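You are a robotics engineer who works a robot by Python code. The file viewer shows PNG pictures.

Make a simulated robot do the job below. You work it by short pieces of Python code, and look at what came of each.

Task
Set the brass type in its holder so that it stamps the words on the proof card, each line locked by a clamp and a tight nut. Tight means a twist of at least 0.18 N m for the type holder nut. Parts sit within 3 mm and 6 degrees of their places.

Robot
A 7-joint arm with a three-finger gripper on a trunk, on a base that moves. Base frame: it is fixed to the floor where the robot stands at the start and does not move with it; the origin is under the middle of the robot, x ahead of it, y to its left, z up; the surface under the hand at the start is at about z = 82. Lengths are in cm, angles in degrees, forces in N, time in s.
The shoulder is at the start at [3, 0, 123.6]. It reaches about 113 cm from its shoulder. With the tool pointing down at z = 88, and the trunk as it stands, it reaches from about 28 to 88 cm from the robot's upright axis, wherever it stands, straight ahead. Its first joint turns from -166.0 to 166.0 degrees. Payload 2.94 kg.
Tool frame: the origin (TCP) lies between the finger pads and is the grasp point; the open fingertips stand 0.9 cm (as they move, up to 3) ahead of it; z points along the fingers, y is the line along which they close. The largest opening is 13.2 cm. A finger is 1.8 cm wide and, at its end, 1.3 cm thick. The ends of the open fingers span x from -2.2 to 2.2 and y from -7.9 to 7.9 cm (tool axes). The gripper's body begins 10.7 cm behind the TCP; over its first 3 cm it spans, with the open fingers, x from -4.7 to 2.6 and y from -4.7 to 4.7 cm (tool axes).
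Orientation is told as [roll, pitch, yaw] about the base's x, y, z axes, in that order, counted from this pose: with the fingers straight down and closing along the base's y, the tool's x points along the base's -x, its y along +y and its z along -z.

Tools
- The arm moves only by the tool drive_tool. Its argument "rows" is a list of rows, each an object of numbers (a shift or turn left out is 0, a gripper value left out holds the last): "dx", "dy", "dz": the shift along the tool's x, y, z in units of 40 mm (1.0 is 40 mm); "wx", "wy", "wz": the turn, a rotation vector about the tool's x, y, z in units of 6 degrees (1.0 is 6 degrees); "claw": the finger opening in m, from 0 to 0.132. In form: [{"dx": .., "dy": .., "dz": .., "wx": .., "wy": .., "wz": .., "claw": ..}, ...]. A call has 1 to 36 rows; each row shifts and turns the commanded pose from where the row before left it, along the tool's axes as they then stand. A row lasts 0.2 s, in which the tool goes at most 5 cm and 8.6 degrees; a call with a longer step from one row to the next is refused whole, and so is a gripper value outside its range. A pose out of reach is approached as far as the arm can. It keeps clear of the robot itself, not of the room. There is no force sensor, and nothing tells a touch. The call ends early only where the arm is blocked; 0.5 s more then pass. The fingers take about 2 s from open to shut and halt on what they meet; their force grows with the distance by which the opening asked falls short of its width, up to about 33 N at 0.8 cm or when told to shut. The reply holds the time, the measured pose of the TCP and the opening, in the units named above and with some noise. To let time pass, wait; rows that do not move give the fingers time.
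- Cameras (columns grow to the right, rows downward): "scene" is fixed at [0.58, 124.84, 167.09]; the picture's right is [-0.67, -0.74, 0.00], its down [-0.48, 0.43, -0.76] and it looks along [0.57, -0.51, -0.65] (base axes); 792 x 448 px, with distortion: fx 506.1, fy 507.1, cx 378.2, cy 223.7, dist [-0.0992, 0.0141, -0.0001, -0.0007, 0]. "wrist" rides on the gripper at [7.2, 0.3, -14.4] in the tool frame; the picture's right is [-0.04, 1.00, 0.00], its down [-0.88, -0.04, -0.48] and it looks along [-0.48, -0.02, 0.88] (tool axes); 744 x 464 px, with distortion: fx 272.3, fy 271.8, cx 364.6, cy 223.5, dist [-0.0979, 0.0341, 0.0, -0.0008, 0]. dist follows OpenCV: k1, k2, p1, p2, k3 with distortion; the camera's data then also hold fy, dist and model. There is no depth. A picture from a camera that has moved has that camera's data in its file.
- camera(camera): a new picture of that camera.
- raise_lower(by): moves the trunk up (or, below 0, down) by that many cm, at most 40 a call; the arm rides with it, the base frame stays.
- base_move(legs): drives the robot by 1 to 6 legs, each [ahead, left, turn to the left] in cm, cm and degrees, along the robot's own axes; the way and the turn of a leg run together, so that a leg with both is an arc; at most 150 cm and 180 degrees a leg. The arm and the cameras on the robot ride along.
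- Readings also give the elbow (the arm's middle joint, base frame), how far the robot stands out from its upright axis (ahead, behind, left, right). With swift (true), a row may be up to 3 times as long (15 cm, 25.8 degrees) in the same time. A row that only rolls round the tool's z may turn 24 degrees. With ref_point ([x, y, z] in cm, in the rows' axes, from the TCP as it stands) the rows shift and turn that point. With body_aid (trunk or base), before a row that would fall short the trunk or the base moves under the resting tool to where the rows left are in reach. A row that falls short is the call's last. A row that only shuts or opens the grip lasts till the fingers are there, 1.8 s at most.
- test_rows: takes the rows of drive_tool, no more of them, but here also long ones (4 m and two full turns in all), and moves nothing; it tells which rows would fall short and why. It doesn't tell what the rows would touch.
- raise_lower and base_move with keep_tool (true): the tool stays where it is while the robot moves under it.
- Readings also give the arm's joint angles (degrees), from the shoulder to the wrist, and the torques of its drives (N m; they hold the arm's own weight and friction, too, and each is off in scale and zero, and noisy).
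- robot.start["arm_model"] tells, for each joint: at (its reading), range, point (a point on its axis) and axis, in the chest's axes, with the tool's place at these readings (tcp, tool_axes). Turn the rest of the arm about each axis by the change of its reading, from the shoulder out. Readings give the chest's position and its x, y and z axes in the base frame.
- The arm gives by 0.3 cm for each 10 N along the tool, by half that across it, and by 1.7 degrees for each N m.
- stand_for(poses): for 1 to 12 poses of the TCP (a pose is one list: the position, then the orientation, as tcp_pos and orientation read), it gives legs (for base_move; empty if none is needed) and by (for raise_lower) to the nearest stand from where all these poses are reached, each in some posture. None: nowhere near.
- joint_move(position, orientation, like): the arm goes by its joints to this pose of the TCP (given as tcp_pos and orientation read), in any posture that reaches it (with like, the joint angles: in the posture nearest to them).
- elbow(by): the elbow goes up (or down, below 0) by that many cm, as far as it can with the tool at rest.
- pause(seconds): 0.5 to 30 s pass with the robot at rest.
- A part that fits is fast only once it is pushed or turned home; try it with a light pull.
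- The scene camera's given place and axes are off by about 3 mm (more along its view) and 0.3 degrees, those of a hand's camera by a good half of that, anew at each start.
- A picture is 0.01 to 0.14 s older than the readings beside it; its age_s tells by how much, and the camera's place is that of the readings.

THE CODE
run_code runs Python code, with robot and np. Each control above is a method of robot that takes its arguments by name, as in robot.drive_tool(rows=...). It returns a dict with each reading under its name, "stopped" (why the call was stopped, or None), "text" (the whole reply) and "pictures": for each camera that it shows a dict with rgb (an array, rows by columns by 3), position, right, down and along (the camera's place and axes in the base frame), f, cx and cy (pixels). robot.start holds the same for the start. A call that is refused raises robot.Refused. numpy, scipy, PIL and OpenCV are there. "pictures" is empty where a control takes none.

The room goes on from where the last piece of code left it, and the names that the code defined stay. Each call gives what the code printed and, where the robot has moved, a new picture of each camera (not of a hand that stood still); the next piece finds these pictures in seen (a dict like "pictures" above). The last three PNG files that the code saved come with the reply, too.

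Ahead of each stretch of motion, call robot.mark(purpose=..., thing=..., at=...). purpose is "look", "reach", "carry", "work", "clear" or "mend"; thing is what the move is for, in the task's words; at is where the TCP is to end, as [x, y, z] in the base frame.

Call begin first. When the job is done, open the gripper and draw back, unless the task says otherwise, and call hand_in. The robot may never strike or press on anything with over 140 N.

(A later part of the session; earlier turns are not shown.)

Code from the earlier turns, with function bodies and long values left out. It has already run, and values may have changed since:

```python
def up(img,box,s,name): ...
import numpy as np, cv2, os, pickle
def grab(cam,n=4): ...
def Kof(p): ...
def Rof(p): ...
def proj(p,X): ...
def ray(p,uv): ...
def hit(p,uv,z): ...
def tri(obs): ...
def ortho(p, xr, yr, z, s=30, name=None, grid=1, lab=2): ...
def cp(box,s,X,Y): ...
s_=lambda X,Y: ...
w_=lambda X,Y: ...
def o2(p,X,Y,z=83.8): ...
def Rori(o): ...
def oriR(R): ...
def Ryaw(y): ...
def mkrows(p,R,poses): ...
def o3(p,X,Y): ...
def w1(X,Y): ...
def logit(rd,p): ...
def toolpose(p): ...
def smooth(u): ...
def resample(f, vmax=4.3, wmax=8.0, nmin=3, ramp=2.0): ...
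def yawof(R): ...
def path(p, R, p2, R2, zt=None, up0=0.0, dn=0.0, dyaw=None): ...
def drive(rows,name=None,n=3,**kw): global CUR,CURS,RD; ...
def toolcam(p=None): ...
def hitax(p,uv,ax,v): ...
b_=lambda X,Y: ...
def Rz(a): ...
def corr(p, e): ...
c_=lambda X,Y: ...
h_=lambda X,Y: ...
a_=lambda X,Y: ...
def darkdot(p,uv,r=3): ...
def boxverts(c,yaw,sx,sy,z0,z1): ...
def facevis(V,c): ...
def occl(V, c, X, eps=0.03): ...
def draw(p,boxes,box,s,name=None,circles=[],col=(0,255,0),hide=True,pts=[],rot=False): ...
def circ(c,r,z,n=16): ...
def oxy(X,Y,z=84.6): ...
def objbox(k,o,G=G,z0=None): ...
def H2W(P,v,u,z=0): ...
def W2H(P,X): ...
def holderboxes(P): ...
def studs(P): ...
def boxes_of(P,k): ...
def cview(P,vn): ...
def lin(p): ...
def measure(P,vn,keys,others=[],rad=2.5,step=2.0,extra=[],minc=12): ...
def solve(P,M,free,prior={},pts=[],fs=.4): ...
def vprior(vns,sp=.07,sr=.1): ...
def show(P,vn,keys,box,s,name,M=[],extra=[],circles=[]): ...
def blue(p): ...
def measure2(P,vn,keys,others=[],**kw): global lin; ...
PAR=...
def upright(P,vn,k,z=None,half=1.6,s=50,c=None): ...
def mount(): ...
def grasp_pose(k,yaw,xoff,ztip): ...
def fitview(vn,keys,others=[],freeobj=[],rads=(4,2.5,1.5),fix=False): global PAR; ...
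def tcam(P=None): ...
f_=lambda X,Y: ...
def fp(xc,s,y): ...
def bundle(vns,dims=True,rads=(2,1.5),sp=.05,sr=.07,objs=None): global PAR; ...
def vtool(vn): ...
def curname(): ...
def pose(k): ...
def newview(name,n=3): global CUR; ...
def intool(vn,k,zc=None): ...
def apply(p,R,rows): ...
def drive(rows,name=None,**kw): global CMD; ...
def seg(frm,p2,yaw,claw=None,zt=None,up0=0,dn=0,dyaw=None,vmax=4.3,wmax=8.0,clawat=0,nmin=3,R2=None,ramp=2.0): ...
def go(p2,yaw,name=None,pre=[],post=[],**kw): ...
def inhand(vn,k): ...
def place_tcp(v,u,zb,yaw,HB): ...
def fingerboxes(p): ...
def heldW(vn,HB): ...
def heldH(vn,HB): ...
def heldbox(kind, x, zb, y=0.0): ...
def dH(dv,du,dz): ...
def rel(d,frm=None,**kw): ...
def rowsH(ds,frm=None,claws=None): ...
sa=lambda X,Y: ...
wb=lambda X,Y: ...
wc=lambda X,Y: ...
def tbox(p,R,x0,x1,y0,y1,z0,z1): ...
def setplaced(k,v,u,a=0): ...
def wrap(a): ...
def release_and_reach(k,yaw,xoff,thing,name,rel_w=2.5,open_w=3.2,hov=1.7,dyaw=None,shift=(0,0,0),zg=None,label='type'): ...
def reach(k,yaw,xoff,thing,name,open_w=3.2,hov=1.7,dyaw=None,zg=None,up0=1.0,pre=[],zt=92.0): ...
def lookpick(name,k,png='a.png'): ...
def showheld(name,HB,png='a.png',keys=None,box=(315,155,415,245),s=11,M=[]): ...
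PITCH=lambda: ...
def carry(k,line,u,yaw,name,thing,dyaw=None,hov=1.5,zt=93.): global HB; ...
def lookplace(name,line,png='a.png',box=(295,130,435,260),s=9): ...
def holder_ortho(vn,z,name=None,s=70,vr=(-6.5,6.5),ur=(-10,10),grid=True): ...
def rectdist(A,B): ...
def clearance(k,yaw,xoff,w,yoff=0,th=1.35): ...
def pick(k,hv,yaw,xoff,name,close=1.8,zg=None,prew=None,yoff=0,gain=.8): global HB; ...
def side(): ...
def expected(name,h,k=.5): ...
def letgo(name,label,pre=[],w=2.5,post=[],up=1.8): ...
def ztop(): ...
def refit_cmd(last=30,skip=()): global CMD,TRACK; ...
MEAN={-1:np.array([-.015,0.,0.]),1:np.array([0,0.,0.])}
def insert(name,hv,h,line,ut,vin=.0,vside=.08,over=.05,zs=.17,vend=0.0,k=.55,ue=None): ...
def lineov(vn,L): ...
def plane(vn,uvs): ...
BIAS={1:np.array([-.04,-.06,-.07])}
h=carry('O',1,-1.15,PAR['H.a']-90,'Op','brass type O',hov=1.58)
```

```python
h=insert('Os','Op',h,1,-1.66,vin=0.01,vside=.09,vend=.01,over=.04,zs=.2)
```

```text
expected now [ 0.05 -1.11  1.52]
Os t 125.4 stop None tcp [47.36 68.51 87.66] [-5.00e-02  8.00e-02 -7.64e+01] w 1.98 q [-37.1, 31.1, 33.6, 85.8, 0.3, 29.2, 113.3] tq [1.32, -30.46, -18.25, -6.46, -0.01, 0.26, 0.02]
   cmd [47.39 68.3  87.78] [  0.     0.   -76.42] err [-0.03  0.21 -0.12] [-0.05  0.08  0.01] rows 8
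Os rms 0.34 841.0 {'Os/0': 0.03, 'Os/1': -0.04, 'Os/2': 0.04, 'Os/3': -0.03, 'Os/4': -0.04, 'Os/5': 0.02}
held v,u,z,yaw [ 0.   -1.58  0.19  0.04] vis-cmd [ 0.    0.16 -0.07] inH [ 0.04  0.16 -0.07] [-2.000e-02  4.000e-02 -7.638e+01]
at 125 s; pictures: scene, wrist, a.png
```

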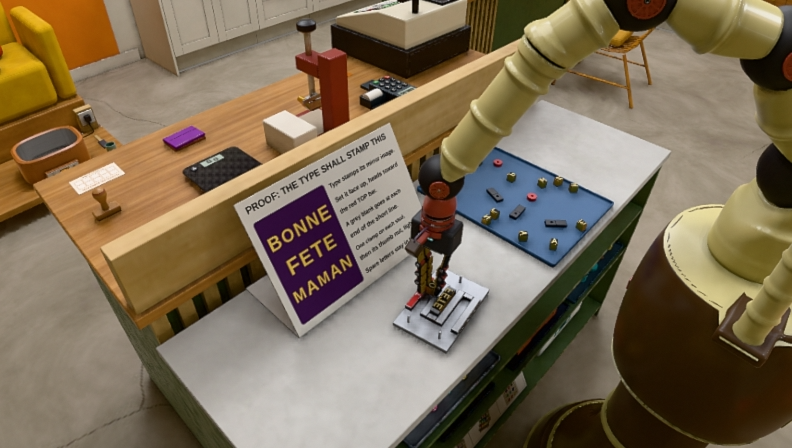

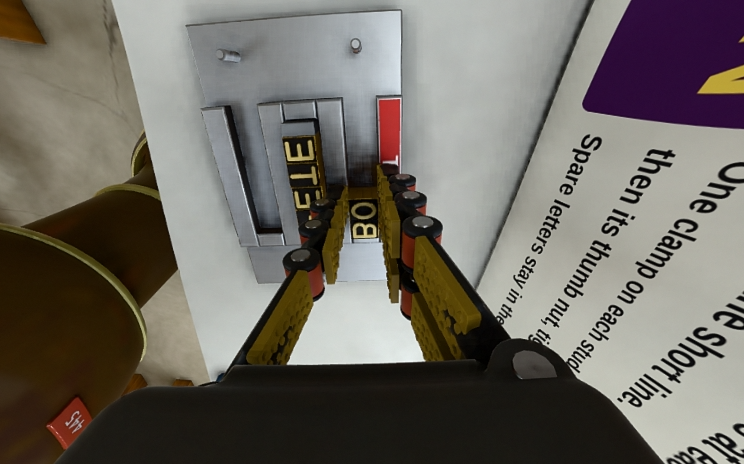

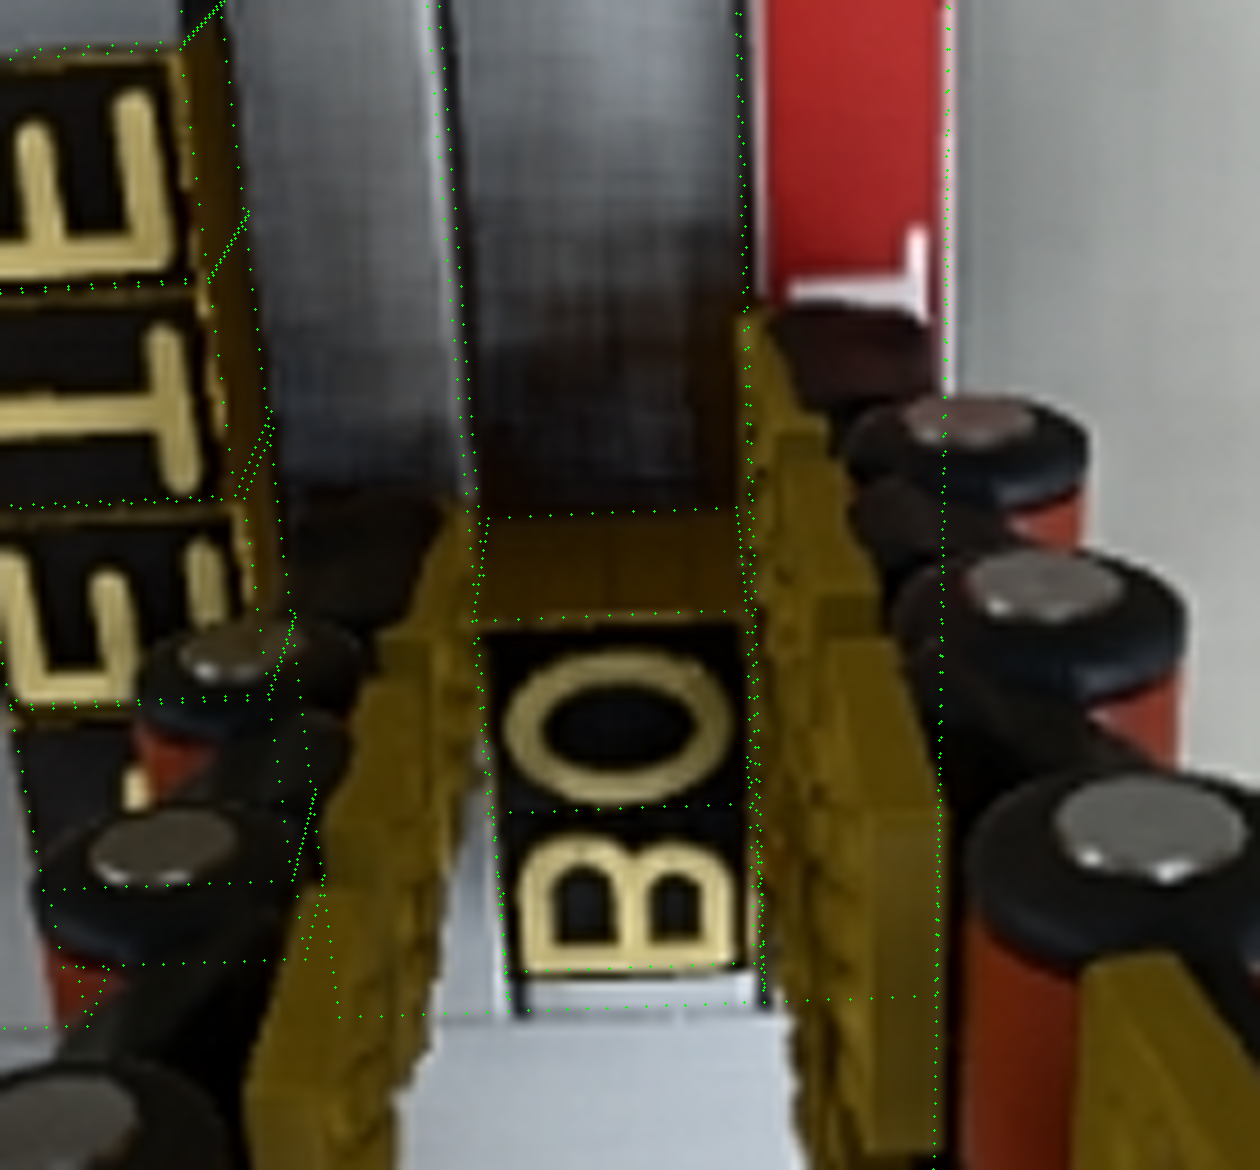

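```python
setplaced('B',PITCH(),-3.27); setplaced('O',PITCH(),-1.66)
letgo('Or','brass type O',pre=rowsH([(.01,0,-.18)]),w=2.37)
holder_ortho('Or',ztop(),'b.png',s=110,vr=(-2,6),ur=(-6,5))
for k in ['N1','N2','N3','M1','E1']:
    print(k,pose(k),[(round(wrap(PAR[k+'.a']+s)),[clearance(k,PAR[k+'.a']+s,xo,2.4,th=1.33)[0] for xo in(-.2,.2)]) for s in(-90,90)])
```

```text
Ord t 125.9 stop None tcp [47.36 68.5  87.44] [-9.000e-02  4.000e-02 -7.644e+01] w 1.98 q [-37.1, 31.2, 33.7, 85.7, 0.2, 29.0, 113.3] tq [0.79, -29.87, -18.04, -6.6, -0.07, 0.54, 0.06]
   cmd [47.4 68.3 87.6] [  0.     0.   -76.42] err [-0.04  0.21 -0.16] [-0.09  0.04 -0.02] rows 1
Or t 127.2 stop None tcp [47.38 68.27 89.36] [ 2.000e-02  1.200e-01 -7.643e+01] w 2.34 q [-37.0, 29.5, 33.1, 86.6, 0.2, 30.5, 113.3] tq [-0.13, -29.75, -19.28, -7.98, 0.15, 0.04, 0.02]
   cmd [47.4 68.3 89.4] [  0.     0.   -76.42] err [-0.02 -0.03 -0.04] [ 0.02  0.12 -0.01] rows 5
Or rms 0.34 846.0 {'Or/0': 0.03, 'Or/1': 0.05, 'Or/2': 0.02, 'Or/3': 0.01, 'Or/4': -0.06, 'Or/5': 0.01}
N1 [47.07, 11.28, -131.01] [(139, [(np.float64(1.46), 'single', 'N2'), (np.float64(1.81), 'single', 'N2')]), (-41, [(np.float64(0.66), 'pair', 'N2'), (np.float64(0.31), 'pair', 'N2')])]
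N2 [51.72, 11.83, 76.68] [(-13, [(np.float64(1.22), 'pair', 'M1'), (np.float64(1.18), 'pair', 'M1')]), (167, [(np.float64(1.24), 'pair', 'N1'), (np.float64(0.84), 'pair', 'N1')])]
N3 [54.71, 40.24, 88.38] [(-2, [(np.float64(0.28), 'single', 'L'), (np.float64(0.26), 'single', 'L')]), (178, [(np.float64(0.25), 'pair', 'L'), (np.float64(0.25), 'pair', 'L')])]
M1 [54.33, 15.91, -18.13] [(-108, [(np.float64(1.85), 'pair', 'N2'), (np.float64(1.81), 'pair', 'N2')]), (72, [(np.float64(1.29), 'pair', 'N2'), (np.float64(1.69), 'pair', 'N2')])]
E1 [37.14, 23.68, 170.9] [(81, [(np.float64(8.14), 'pair', 'A1'), (np.float64(7.74), 'pair', 'A1')]), (-99, [(np.float64(7.74), 'pair', 'A1'), (np.float64(8.14), 'pair', 'A1')])]
at 127 s; pictures: scene, wrist, b.png
```

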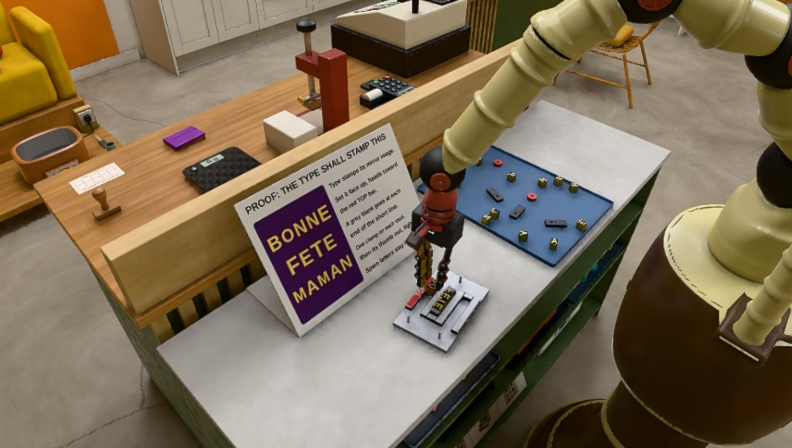

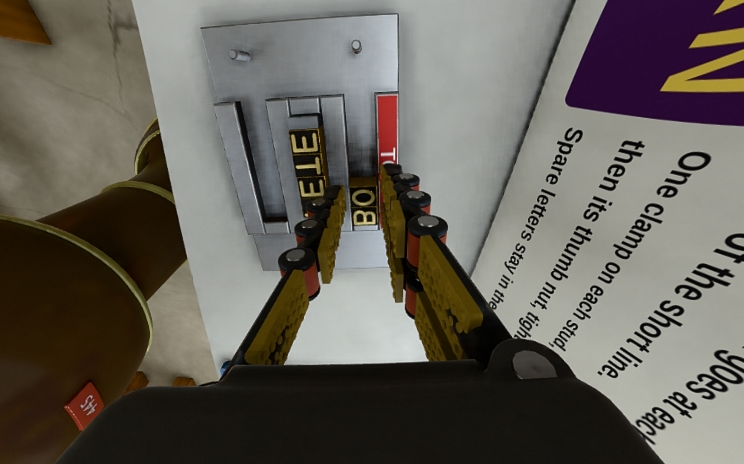

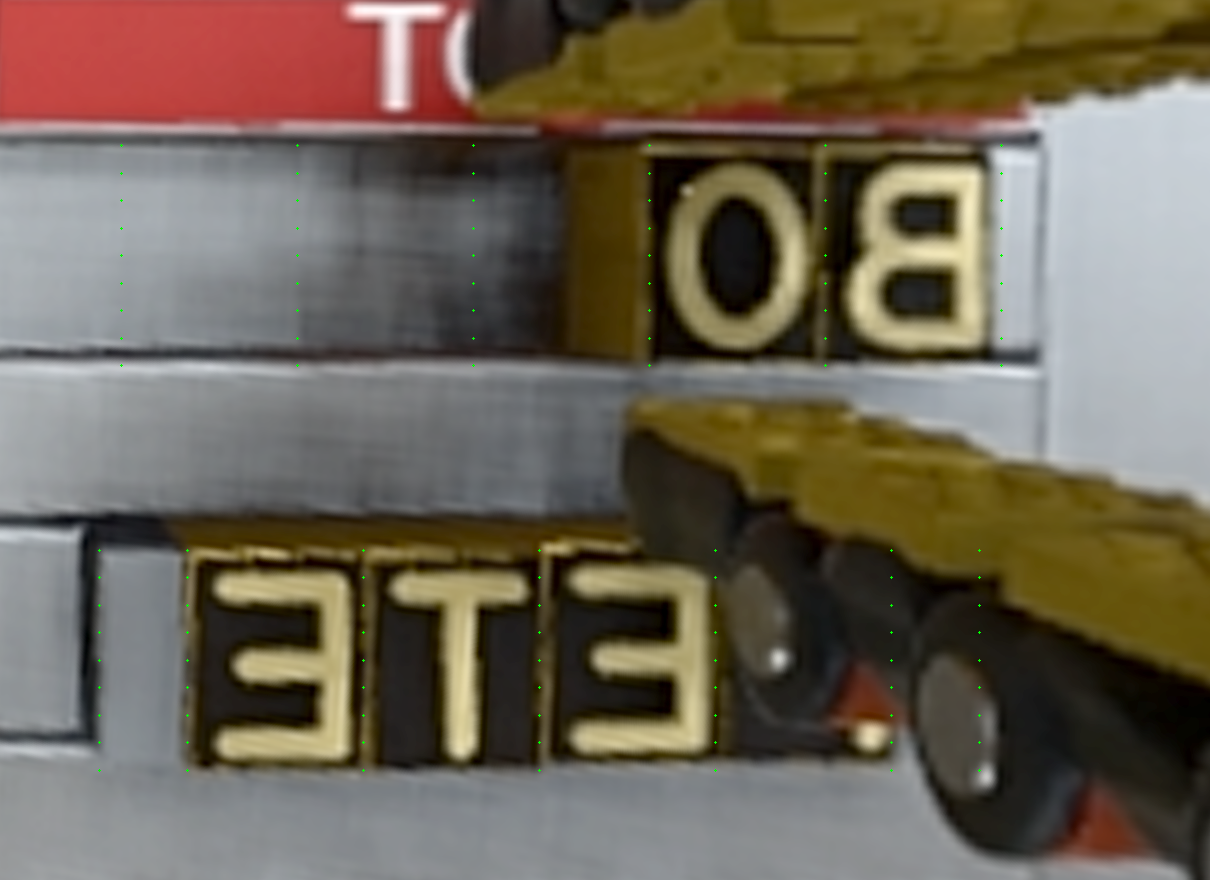

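```python
setplaced('B',PITCH(),-3.25); setplaced('O',PITCH()+.01,-1.64)
print(clearance('N2',PAR['N2.a']-90,-.2,2.9))
reach('N2',PAR['N2.a']-90,-.2,'brass type N','N2h',open_w=2.9)
lookpick('N2h','N2')
```

```text
[(np.float64(0.95), 'pair', 'M1'), (np.float64(2.14), 'single', 'N1')]
N2h t 131.6 stop None tcp [51.37 11.9  88.25] [ -0.06   0.28 -13.39] w 2.88 q [23.0, 26.6, 36.1, 90.3, -0.1, 26.9, -9.5] tq [-0.38, -29.27, -18.31, -6.84, 0.28, -0.01, 0.03]
   cmd [51.52 11.88 88.58] [  0.     0.   -13.32] err [-0.15  0.02 -0.33] [-0.06  0.28 -0.07] rows 16
N2h rms 0.23 485.0 {'N2h/0': 0.07, 'N2h/1': -0.04, 'N2h/2': 0.1, 'N2h/3': -0.02, 'N2h/4': -0.07, 'N2h/5': 0.0}
N2h rms 0.26 41.0 {'N2.x': 51.72, 'N2.y': 11.8, 'N2.a': 77.3}
vis tcp [51.46 11.85 88.36] [ -0.06   0.21 -13.39] vis-cmd [-0.07 -0.02 -0.22] in tool (array([-0.28,  0.02,  3.72]), np.float64(-0.7))
at 132 s; pictures: scene, wrist, a.png
```

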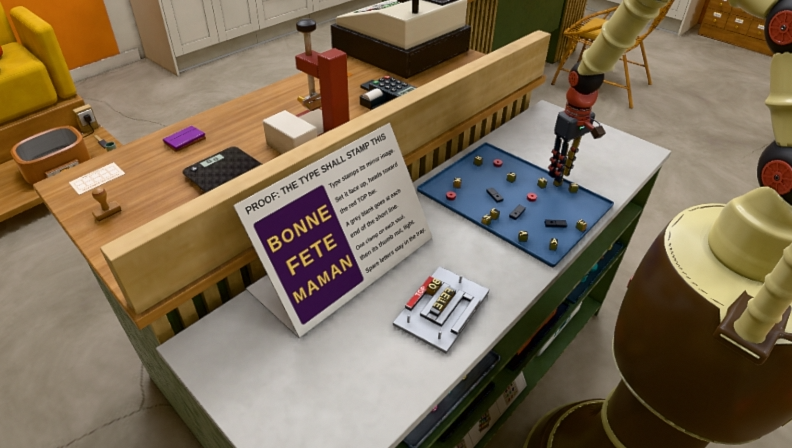

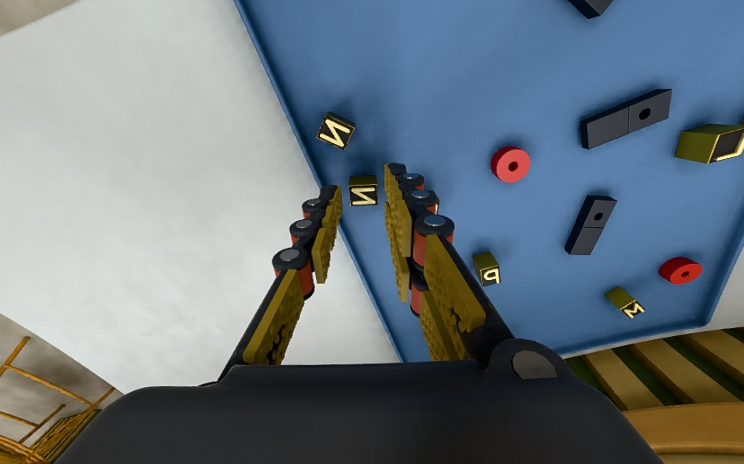

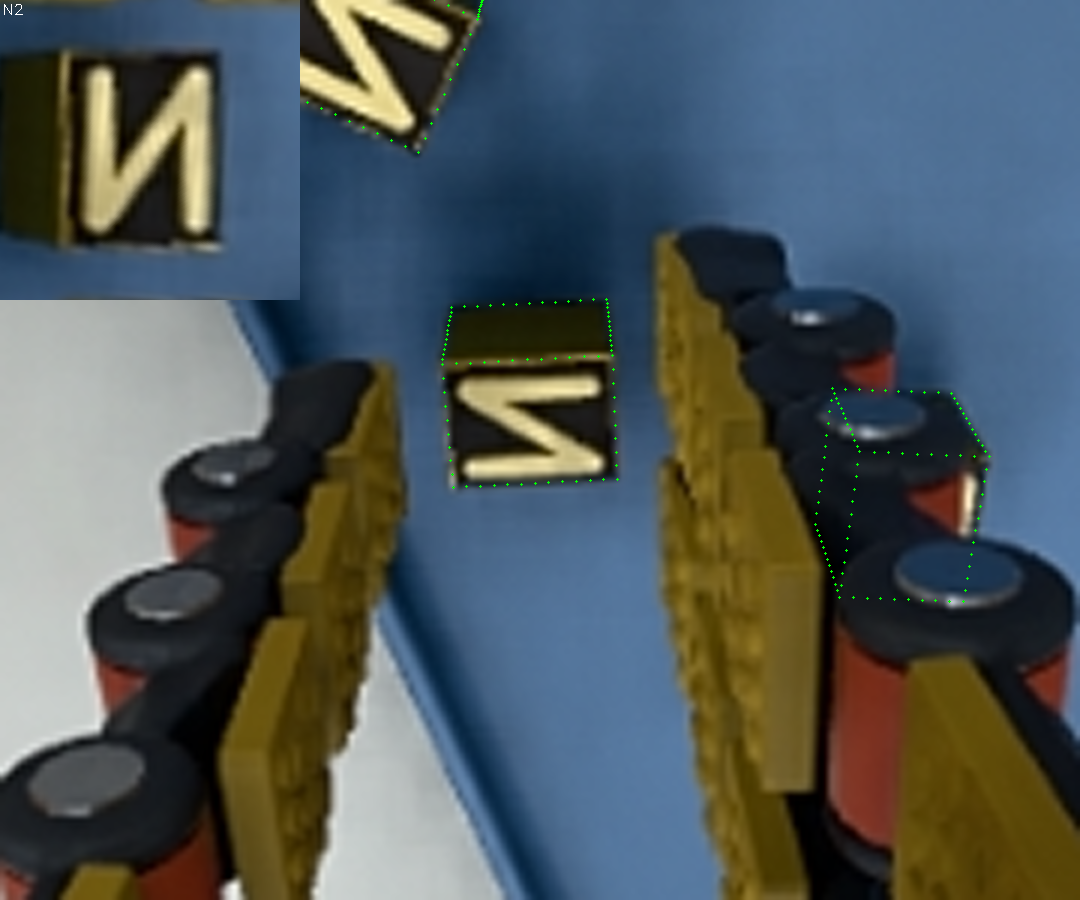

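```python
c=pick('N2','N2h',PAR['N2.a']-90,-.22,'N2g',gain=.6)
os.replace('a.png','b.png')
assert 1.9<RD['gripper_width']<2.1 and abs(c[0]+.22)<.25
BIAS[-1]=np.array([.02,.05,-.08]); MEAN[-1]=np.array([.03,.04,-.07])
h=carry('N2',1,.42,PAR['H.a']-90,'N2p','brass type N',hov=1.55)
```

```text
delta [ 0.02 -0.01 -1.57]
N2g t 133.5 stop None tcp [51.57 11.95 86.79] [ 1.000e-02  2.200e-01 -1.296e+01] w 2.02 q [23.1, 29.3, 34.6, 90.5, 0.0, 25.6, -10.2] tq [0.54, -29.74, -17.87, -6.35, 0.22, 0.09, -0.04]
   cmd [51.54 11.87 87.01] [  0.    0.  -12.7] err [ 0.03  0.08 -0.22] [ 0.01  0.22 -0.26] rows 5
N2g rms 0.25 505.0 {'N2g/0': 0.03, 'N2g/1': -0.14, 'N2g/2': 0.13, 'N2g/3': 0.01, 'N2g/4': 0.03, 'N2g/5': 0.03}
vis tcp [51.6  11.82 86.92] [ 1.000e-02  2.500e-01 -1.293e+01] vis-cmd [ 0.06 -0.05 -0.1 ] in tool (if not shifted) (array([-0.13,  0.01,  2.27]), np.float64(-0.2))
in hand [-0.14  0.01  4.36]
N2p t 138.0 stop None tcp [47.24 69.94 89.28] [  0.21  -0.1  -76.66] w 2.02 q [-38.6, 30.6, 32.4, 85.6, -0.3, 31.0, 115.5] tq [0.36, -30.9, -20.07, -8.41, 0.24, 0.08, -0.04]
   cmd [47.02 69.89 89.29] [  0.     0.   -76.42] err [ 0.22  0.06 -0.01] [ 0.21 -0.1  -0.25] rows 17
N2p rms 0.32 691.0 {'N2p/0': -0.06, 'N2p/1': 0.06, 'N2p/2': -0.05, 'N2p/3': 0.03, 'N2p/4': 0.01, 'N2p/5': -0.03}
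held v,u,z,yaw [ 0.16  0.45  1.57 -0.27] vis-cmd [ 0.16  0.12 -0.06] inH [ 0.18  0.08 -0.06] [ 2.000e-01 -6.000e-02 -7.669e+01]
at 138 s; pictures: scene, wrist, b.png, a.png
```

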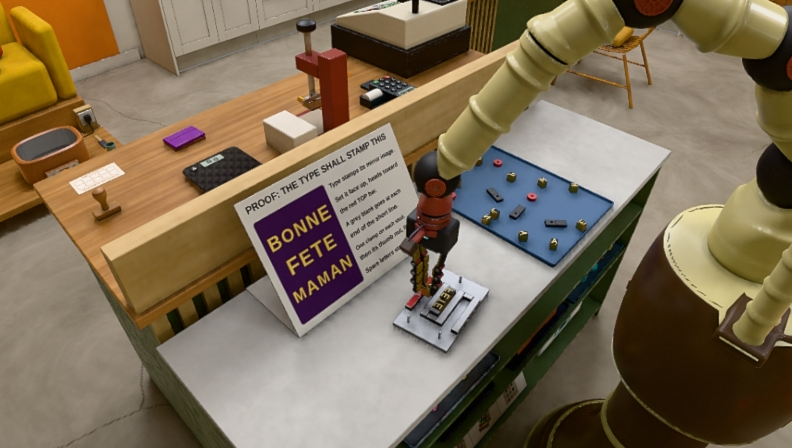

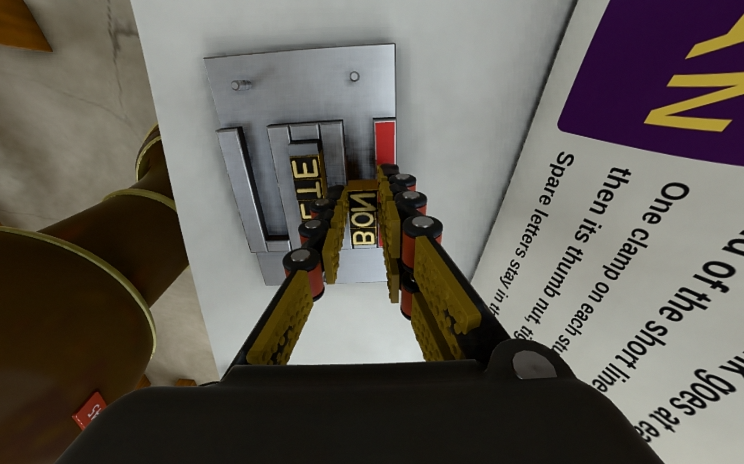

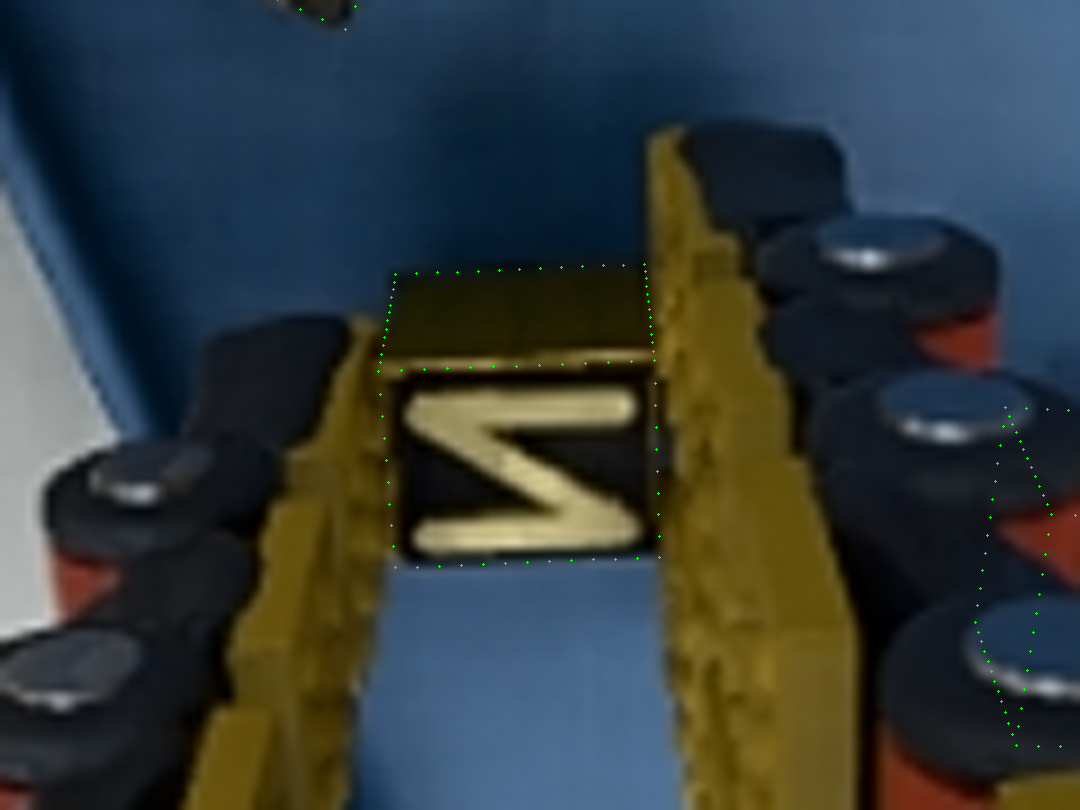

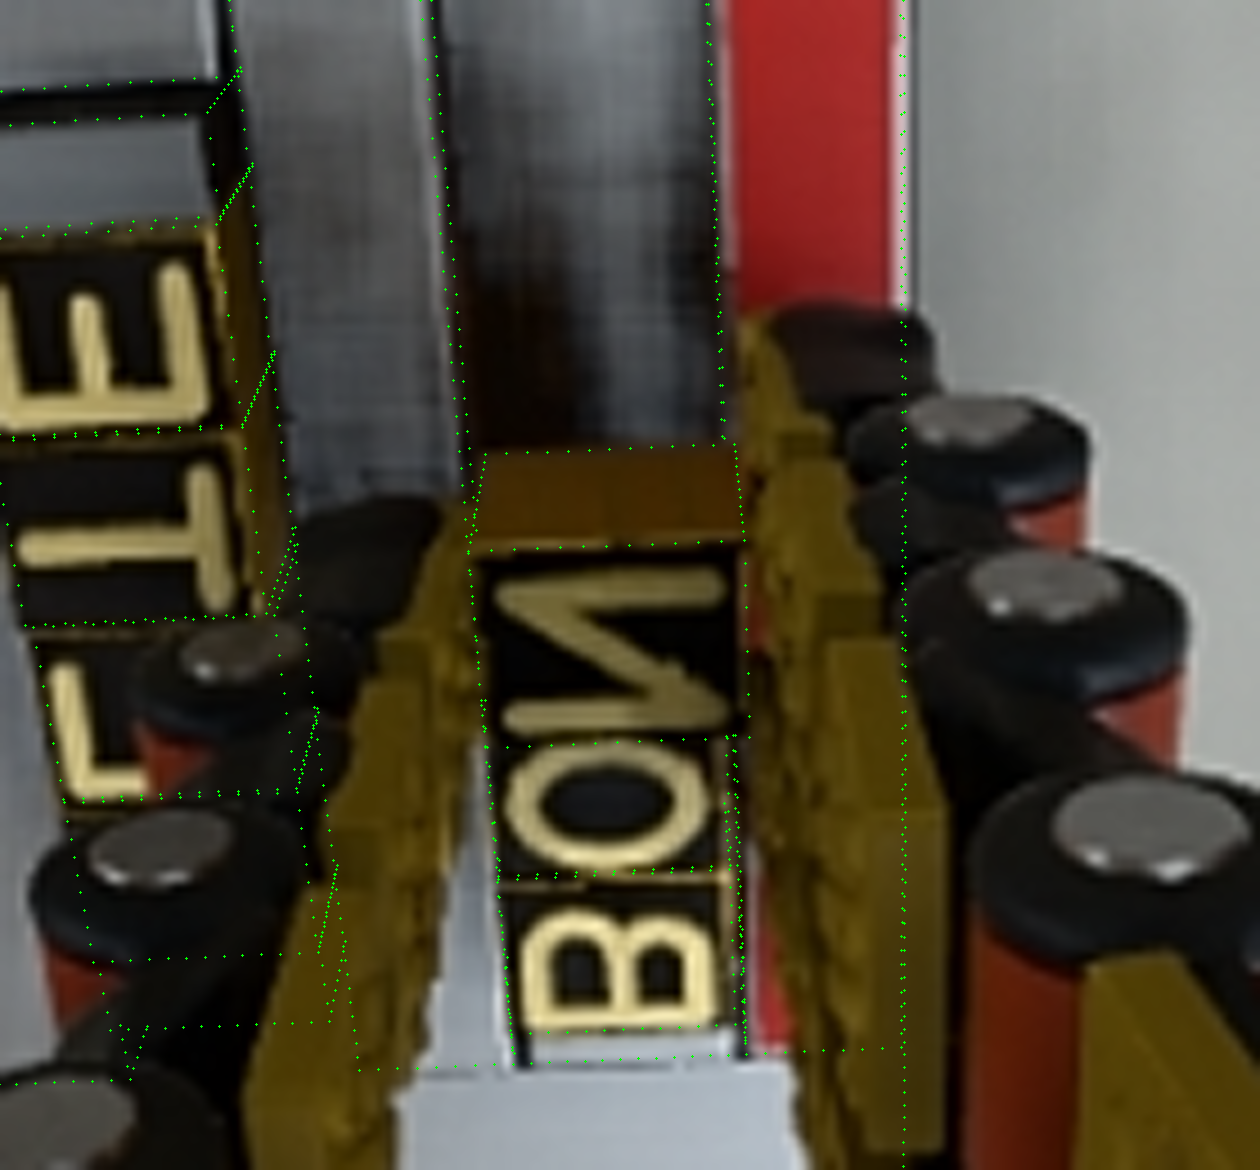

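```python
h=insert('N2s','N2p',h,1,-.03,vin=0.0,vside=.09,vend=.01,over=.03,zs=.2,k=.5)
```

```text
expected now [0.09 0.43 1.57]
N2s t 139.8 stop None tcp [47.11 69.5  87.92] [  0.21  -0.08 -76.74] w 2.02 q [-38.3, 31.5, 33.0, 85.5, -0.3, 29.6, 115.2] tq [0.64, -31.63, -19.01, -7.27, 0.09, 0.07, -0.02]
   cmd [47.06 69.39 87.93] [  0.     0.   -76.42] err [ 0.05  0.11 -0.01] [ 0.21 -0.08 -0.32] rows 8
N2s rms 0.32 761.0 {'N2s/0': -0.01, 'N2s/1': 0.03, 'N2s/2': -0.04, 'N2s/3': 0.01, 'N2s/4': -0.05, 'N2s/5': 0.05}
held v,u,z,yaw [ 0.01  0.01  0.22 -0.27] vis-cmd [ 0.07  0.15 -0.05] inH [ 0.1   0.13 -0.05] [  0.26  -0.08 -76.69]
at 140 s; pictures: scene, wrist, a.png
```

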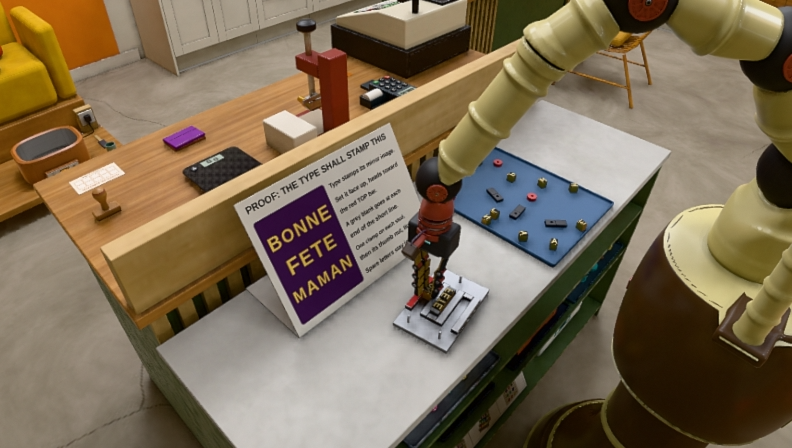

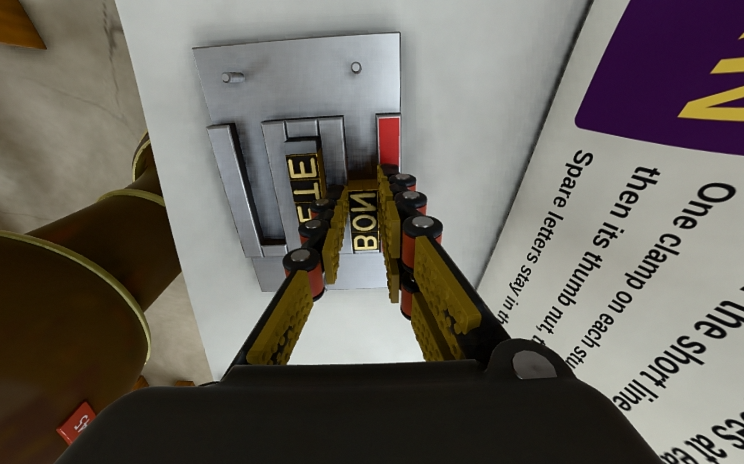

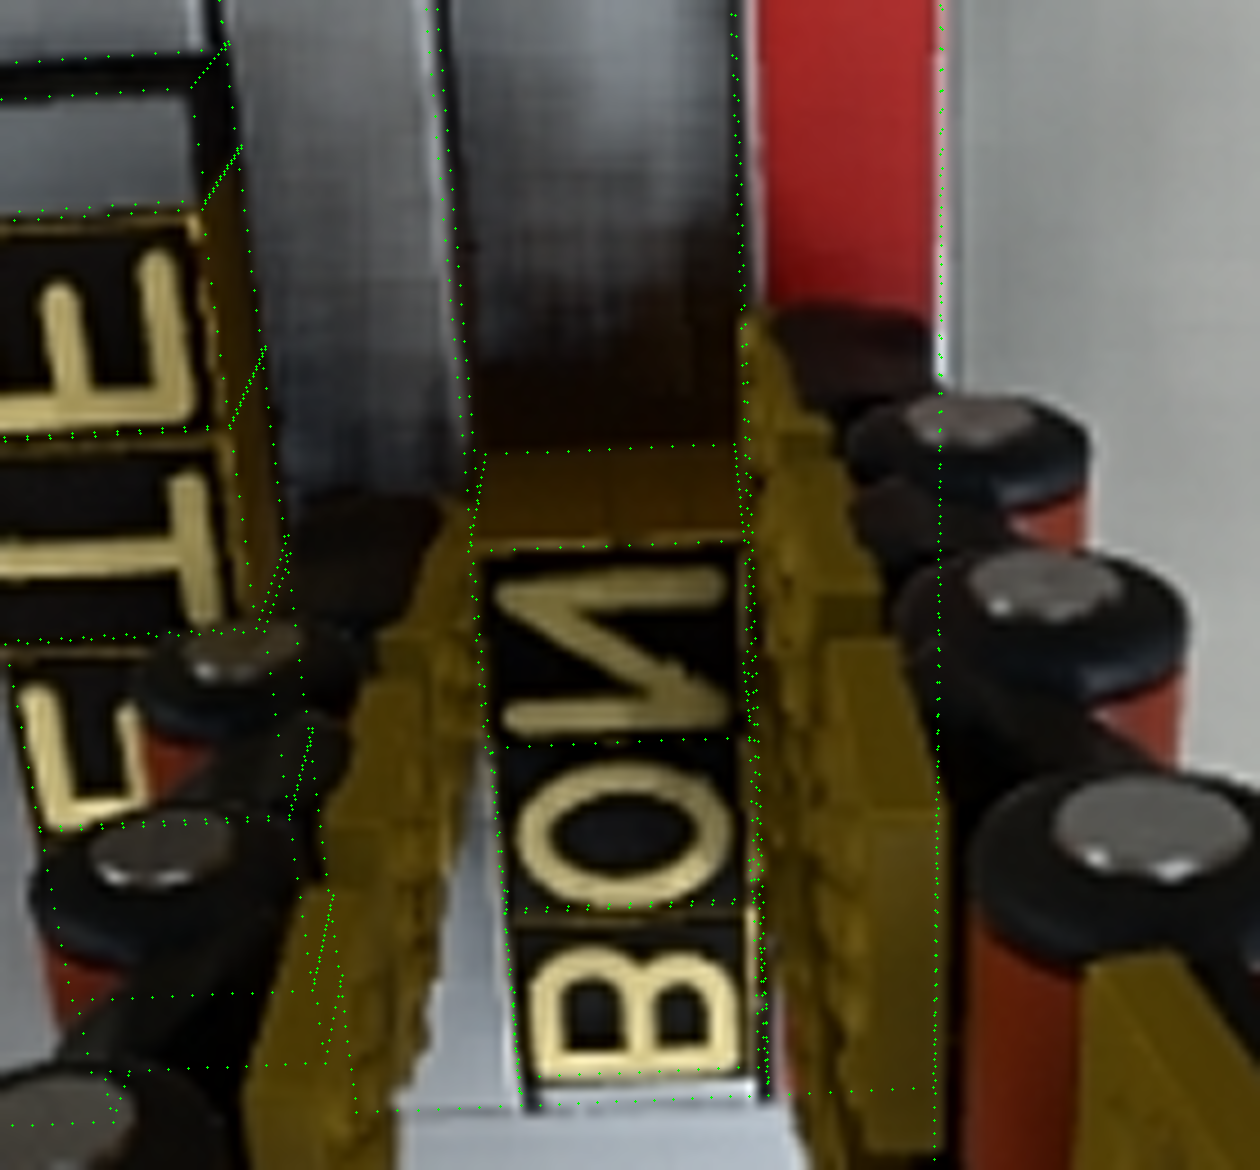

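```python
setplaced('N2',PITCH()+.01,-.04)
letgo('N2r','brass type N',pre=rowsH([(.01,-.04,-.05),(0,0,-.16)]),w=2.38)
holder_ortho('N2r',ztop(),'b.png',s=110,vr=(-2,6),ur=(-6,5))
reach('N1',PAR['N1.a']+90,-.2,'brass type N','N1h',open_w=2.9)
lookpick('N1h','N1')
```

```text
N2rd t 140.9 stop None tcp [47.19 69.58 87.66] [  0.27  -0.12 -76.6 ] w 2.02 q [-38.2, 32.4, 31.5, 86.6, -0.2, 28.9, 115.0] tq [0.85, -30.56, -18.44, -6.49, 0.17, 0.4, -0.01]
   cmd [47.08 69.36 87.72] [  0.     0.   -76.42] err [ 0.12  0.23 -0.05] [ 0.27 -0.12 -0.19] rows 2
N2r t 142.3 stop None tcp [47.13 69.42 89.49] [  0.2   -0.14 -76.66] w 2.39 q [-38.2, 30.8, 31.0, 87.4, -0.2, 30.5, 115.0] tq [0.11, -30.8, -19.3, -7.69, 0.16, 0.07, 0.0]
   cmd [47.08 69.36 89.52] [  0.     0.   -76.42] err [ 0.06  0.06 -0.03] [ 0.2  -0.14 -0.24] rows 5
N2r rms 0.31 756.0 {'N2r/0': -0.01, 'N2r/1': 0.03, 'N2r/2': -0.01, 'N2r/3': 0.03, 'N2r/4': -0.06, 'N2r/5': 0.0}
N1h t 146.8 stop None tcp [46.85 11.34 88.53] [-8.000e-02 -2.000e-02 -4.114e+01] w 2.85 q [25.6, 23.1, 36.8, 97.0, -0.4, 22.8, 15.8] tq [-0.02, -27.48, -17.45, -6.01, 0.11, -0.05, 0.01]
   cmd [46.92 11.41 88.58] [  0.     0.   -41.01] err [-0.07 -0.08 -0.05] [-0.08 -0.02 -0.13] rows 17
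N1h rms 0.23 445.0 {'N1h/0': -0.05, 'N1h/1': -0.02, 'N1h/2': 0.0, 'N1h/3': -0.03, 'N1h/4': -0.01, 'N1h/5': 0.05}
N1h rms 0.27 41.0 {'N1.x': 47.04, 'N1.y': 11.28, 'N1.a': -130.29}
vis tcp [46.81 11.31 88.54] [ -0.1   -0.05 -41.09] vis-cmd [-0.11 -0.1  -0.04] in tool (array([-0.19,  0.14,  3.89]), np.float64(179.2))
at 147 s; pictures: scene, wrist, b.png, a.png
```

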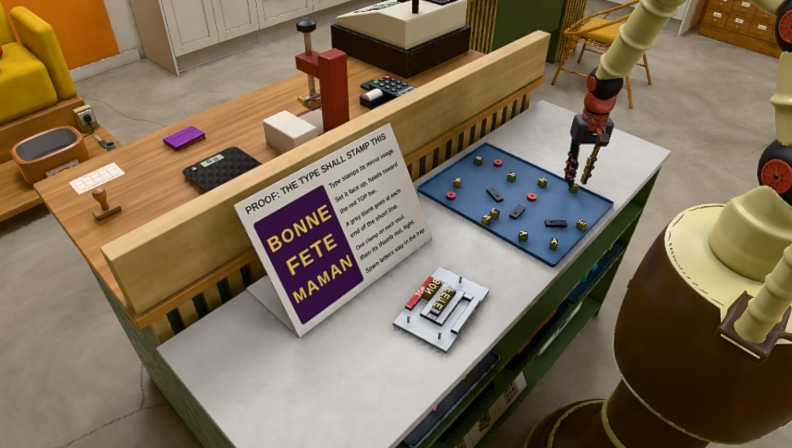

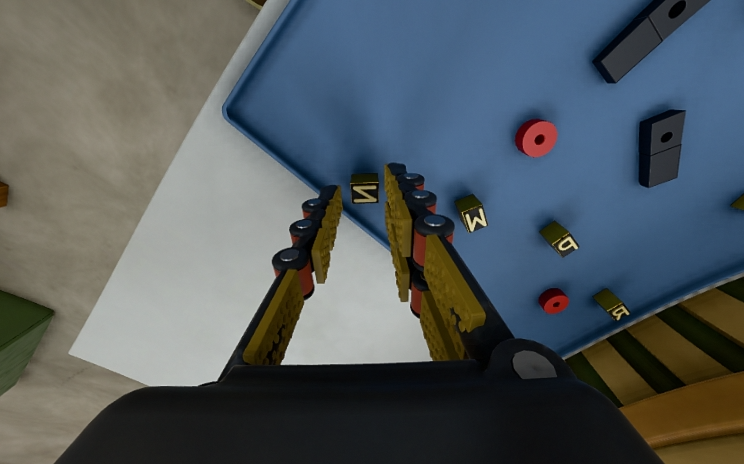

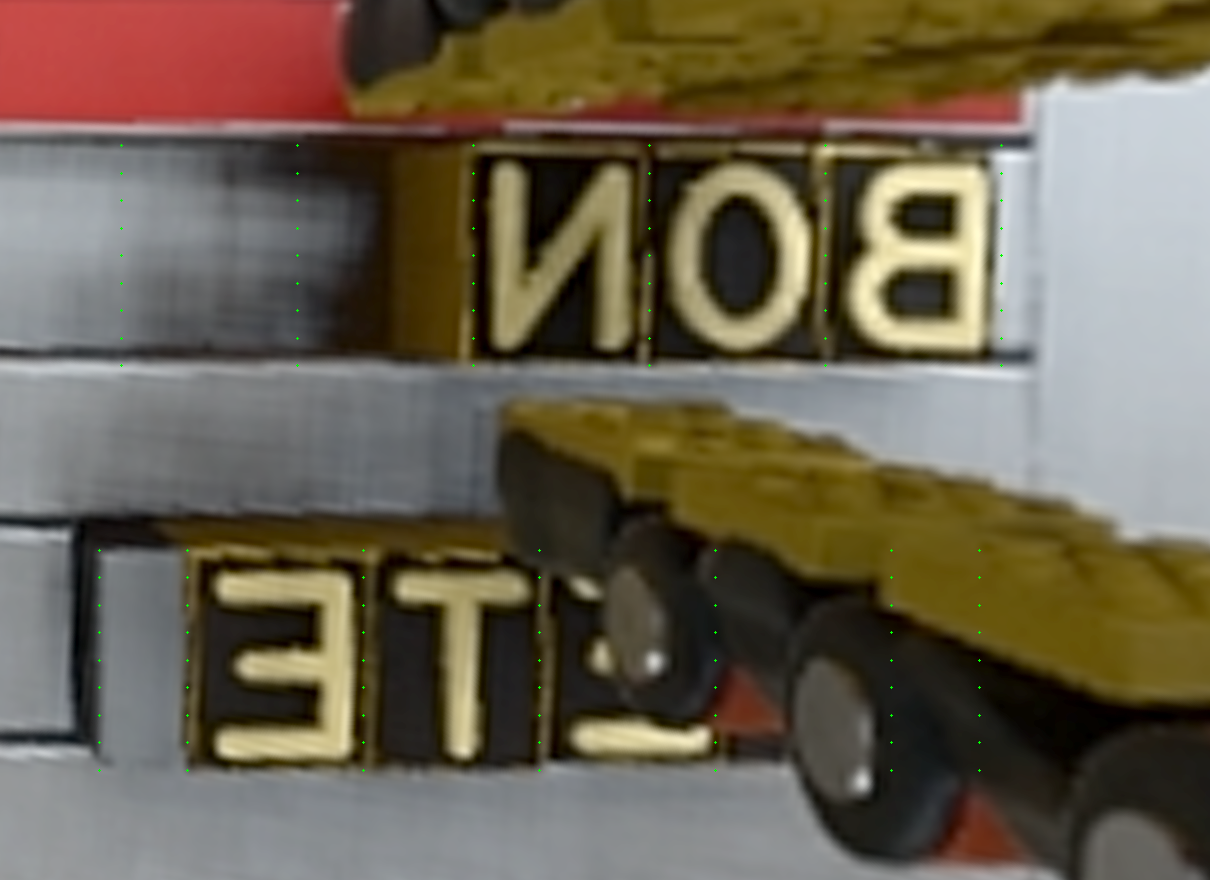

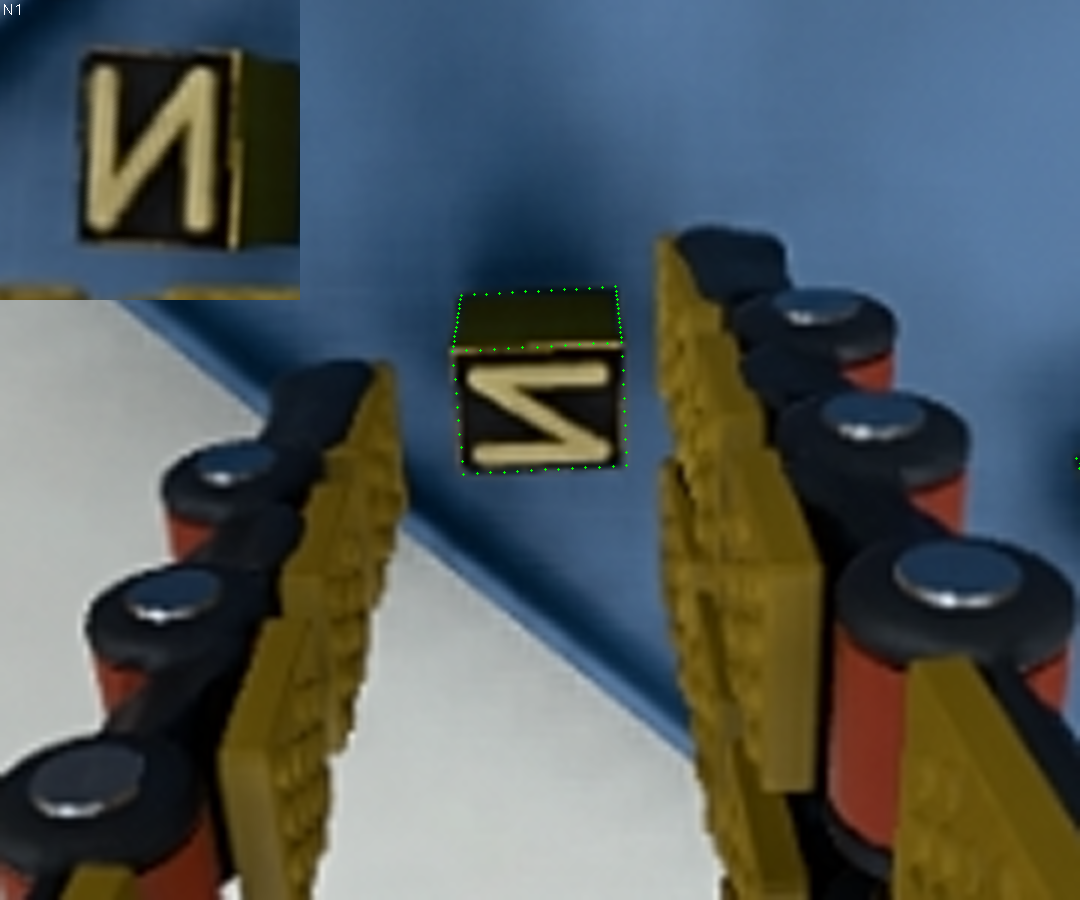

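```python
for e in refit_cmd(last=18): print(e)
c=pick('N1','N1h',PAR['N1.a']+90,-.22,'N1g',gain=.6)
os.replace('a.png','b.png')
assert 1.9<RD['gripper_width']<2.1 and abs(c[0]+.22)<.25
BIAS[-1]=np.array([.01,.02,0]); MEAN[-1]=np.array([.01,.02,0])
h=carry('N1',1,2.03,PAR['H.a']-90,'N1p','brass type N',hov=1.55)
```

```text
cmd shift [ 0.03  0.03 -0.08] [ 0.02  0.03 -0.05]
('Bg', [-0.0, -0.1, -0.06])
('Bp', [-0.08, 0.13, 0.05])
('Bs', [-0.04, 0.08, -0.01])
('Br', [-0.07, -0.15, -0.06])
('Oh', [0.08, -0.11, 0.13])
('Og', [0.06, -0.03, 0.01])
('Op', [0.06, 0.06, -0.05])
('Os', [-0.04, 0.13, -0.01])
('Or', [-0.02, -0.01, 0.05])
('N2h', [-0.06, -0.05, -0.13])
('N2g', [0.06, -0.08, -0.01])
('N2p', [0.11, 0.09, 0.0])
('N2s', [0.02, 0.11, 0.02])
('N2r', [0.02, 0.07, 0.03])
('N1h', [-0.1, -0.14, 0.04])
delta [ 0.02  0.06 -1.64]
N1g t 148.8 stop None tcp [46.92 11.4  86.81] [ -0.17   0.09 -40.69] w 2.04 q [25.4, 25.0, 37.5, 95.9, -0.3, 21.4, 15.4] tq [0.2, -27.66, -17.42, -5.68, 0.1, 0.07, 0.01]
   cmd [46.93 11.5  86.85] [  0.     0.   -40.29] err [-0.01 -0.1  -0.05] [-0.17  0.09 -0.4 ] rows 5
N1g rms 0.23 488.0 {'N1g/0': -0.06, 'N1g/1': 0.05, 'N1g/2': -0.01, 'N1g/3': 0.0, 'N1g/4': -0.0, 'N1g/5': 0.13}
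vis tcp [46.87 11.46 86.8 ] [ -0.17   0.09 -40.55] vis-cmd [-0.06 -0.04 -0.05] in tool (if not shifted) (array([-0.25, -0.02,  2.15]), np.float64(179.7))
in hand [-0.26 -0.02  4.25]
N1p t 153.6 stop None tcp [46.57 71.69 88.98] [-1.300e-01  5.000e-02 -7.636e+01] w 2.04 q [-40.1, 31.5, 32.3, 84.4, 0.4, 31.4, 116.1] tq [0.44, -32.2, -19.9, -8.2, 0.09, 0.04, 0.0]
   cmd [46.62 71.6  89.1 ] [  0.     0.   -76.42] err [-0.05  0.09 -0.11] [-0.13  0.05  0.06] rows 18
N1p rms 0.3 542.0 {'N1p/0': 0.02, 'N1p/1': 0.05, 'N1p/2': -0.07, 'N1p/3': 0.06, 'N1p/4': -0.05, 'N1p/5': 0.0}
held v,u,z,yaw [-0.01  2.17  1.36  0.06] vis-cmd [-0.02  0.15 -0.19] inH [ 0.01  0.15 -0.19] [-6.000e-02  1.000e-01 -7.635e+01]
at 154 s; pictures: scene, wrist, b.png, a.png
```

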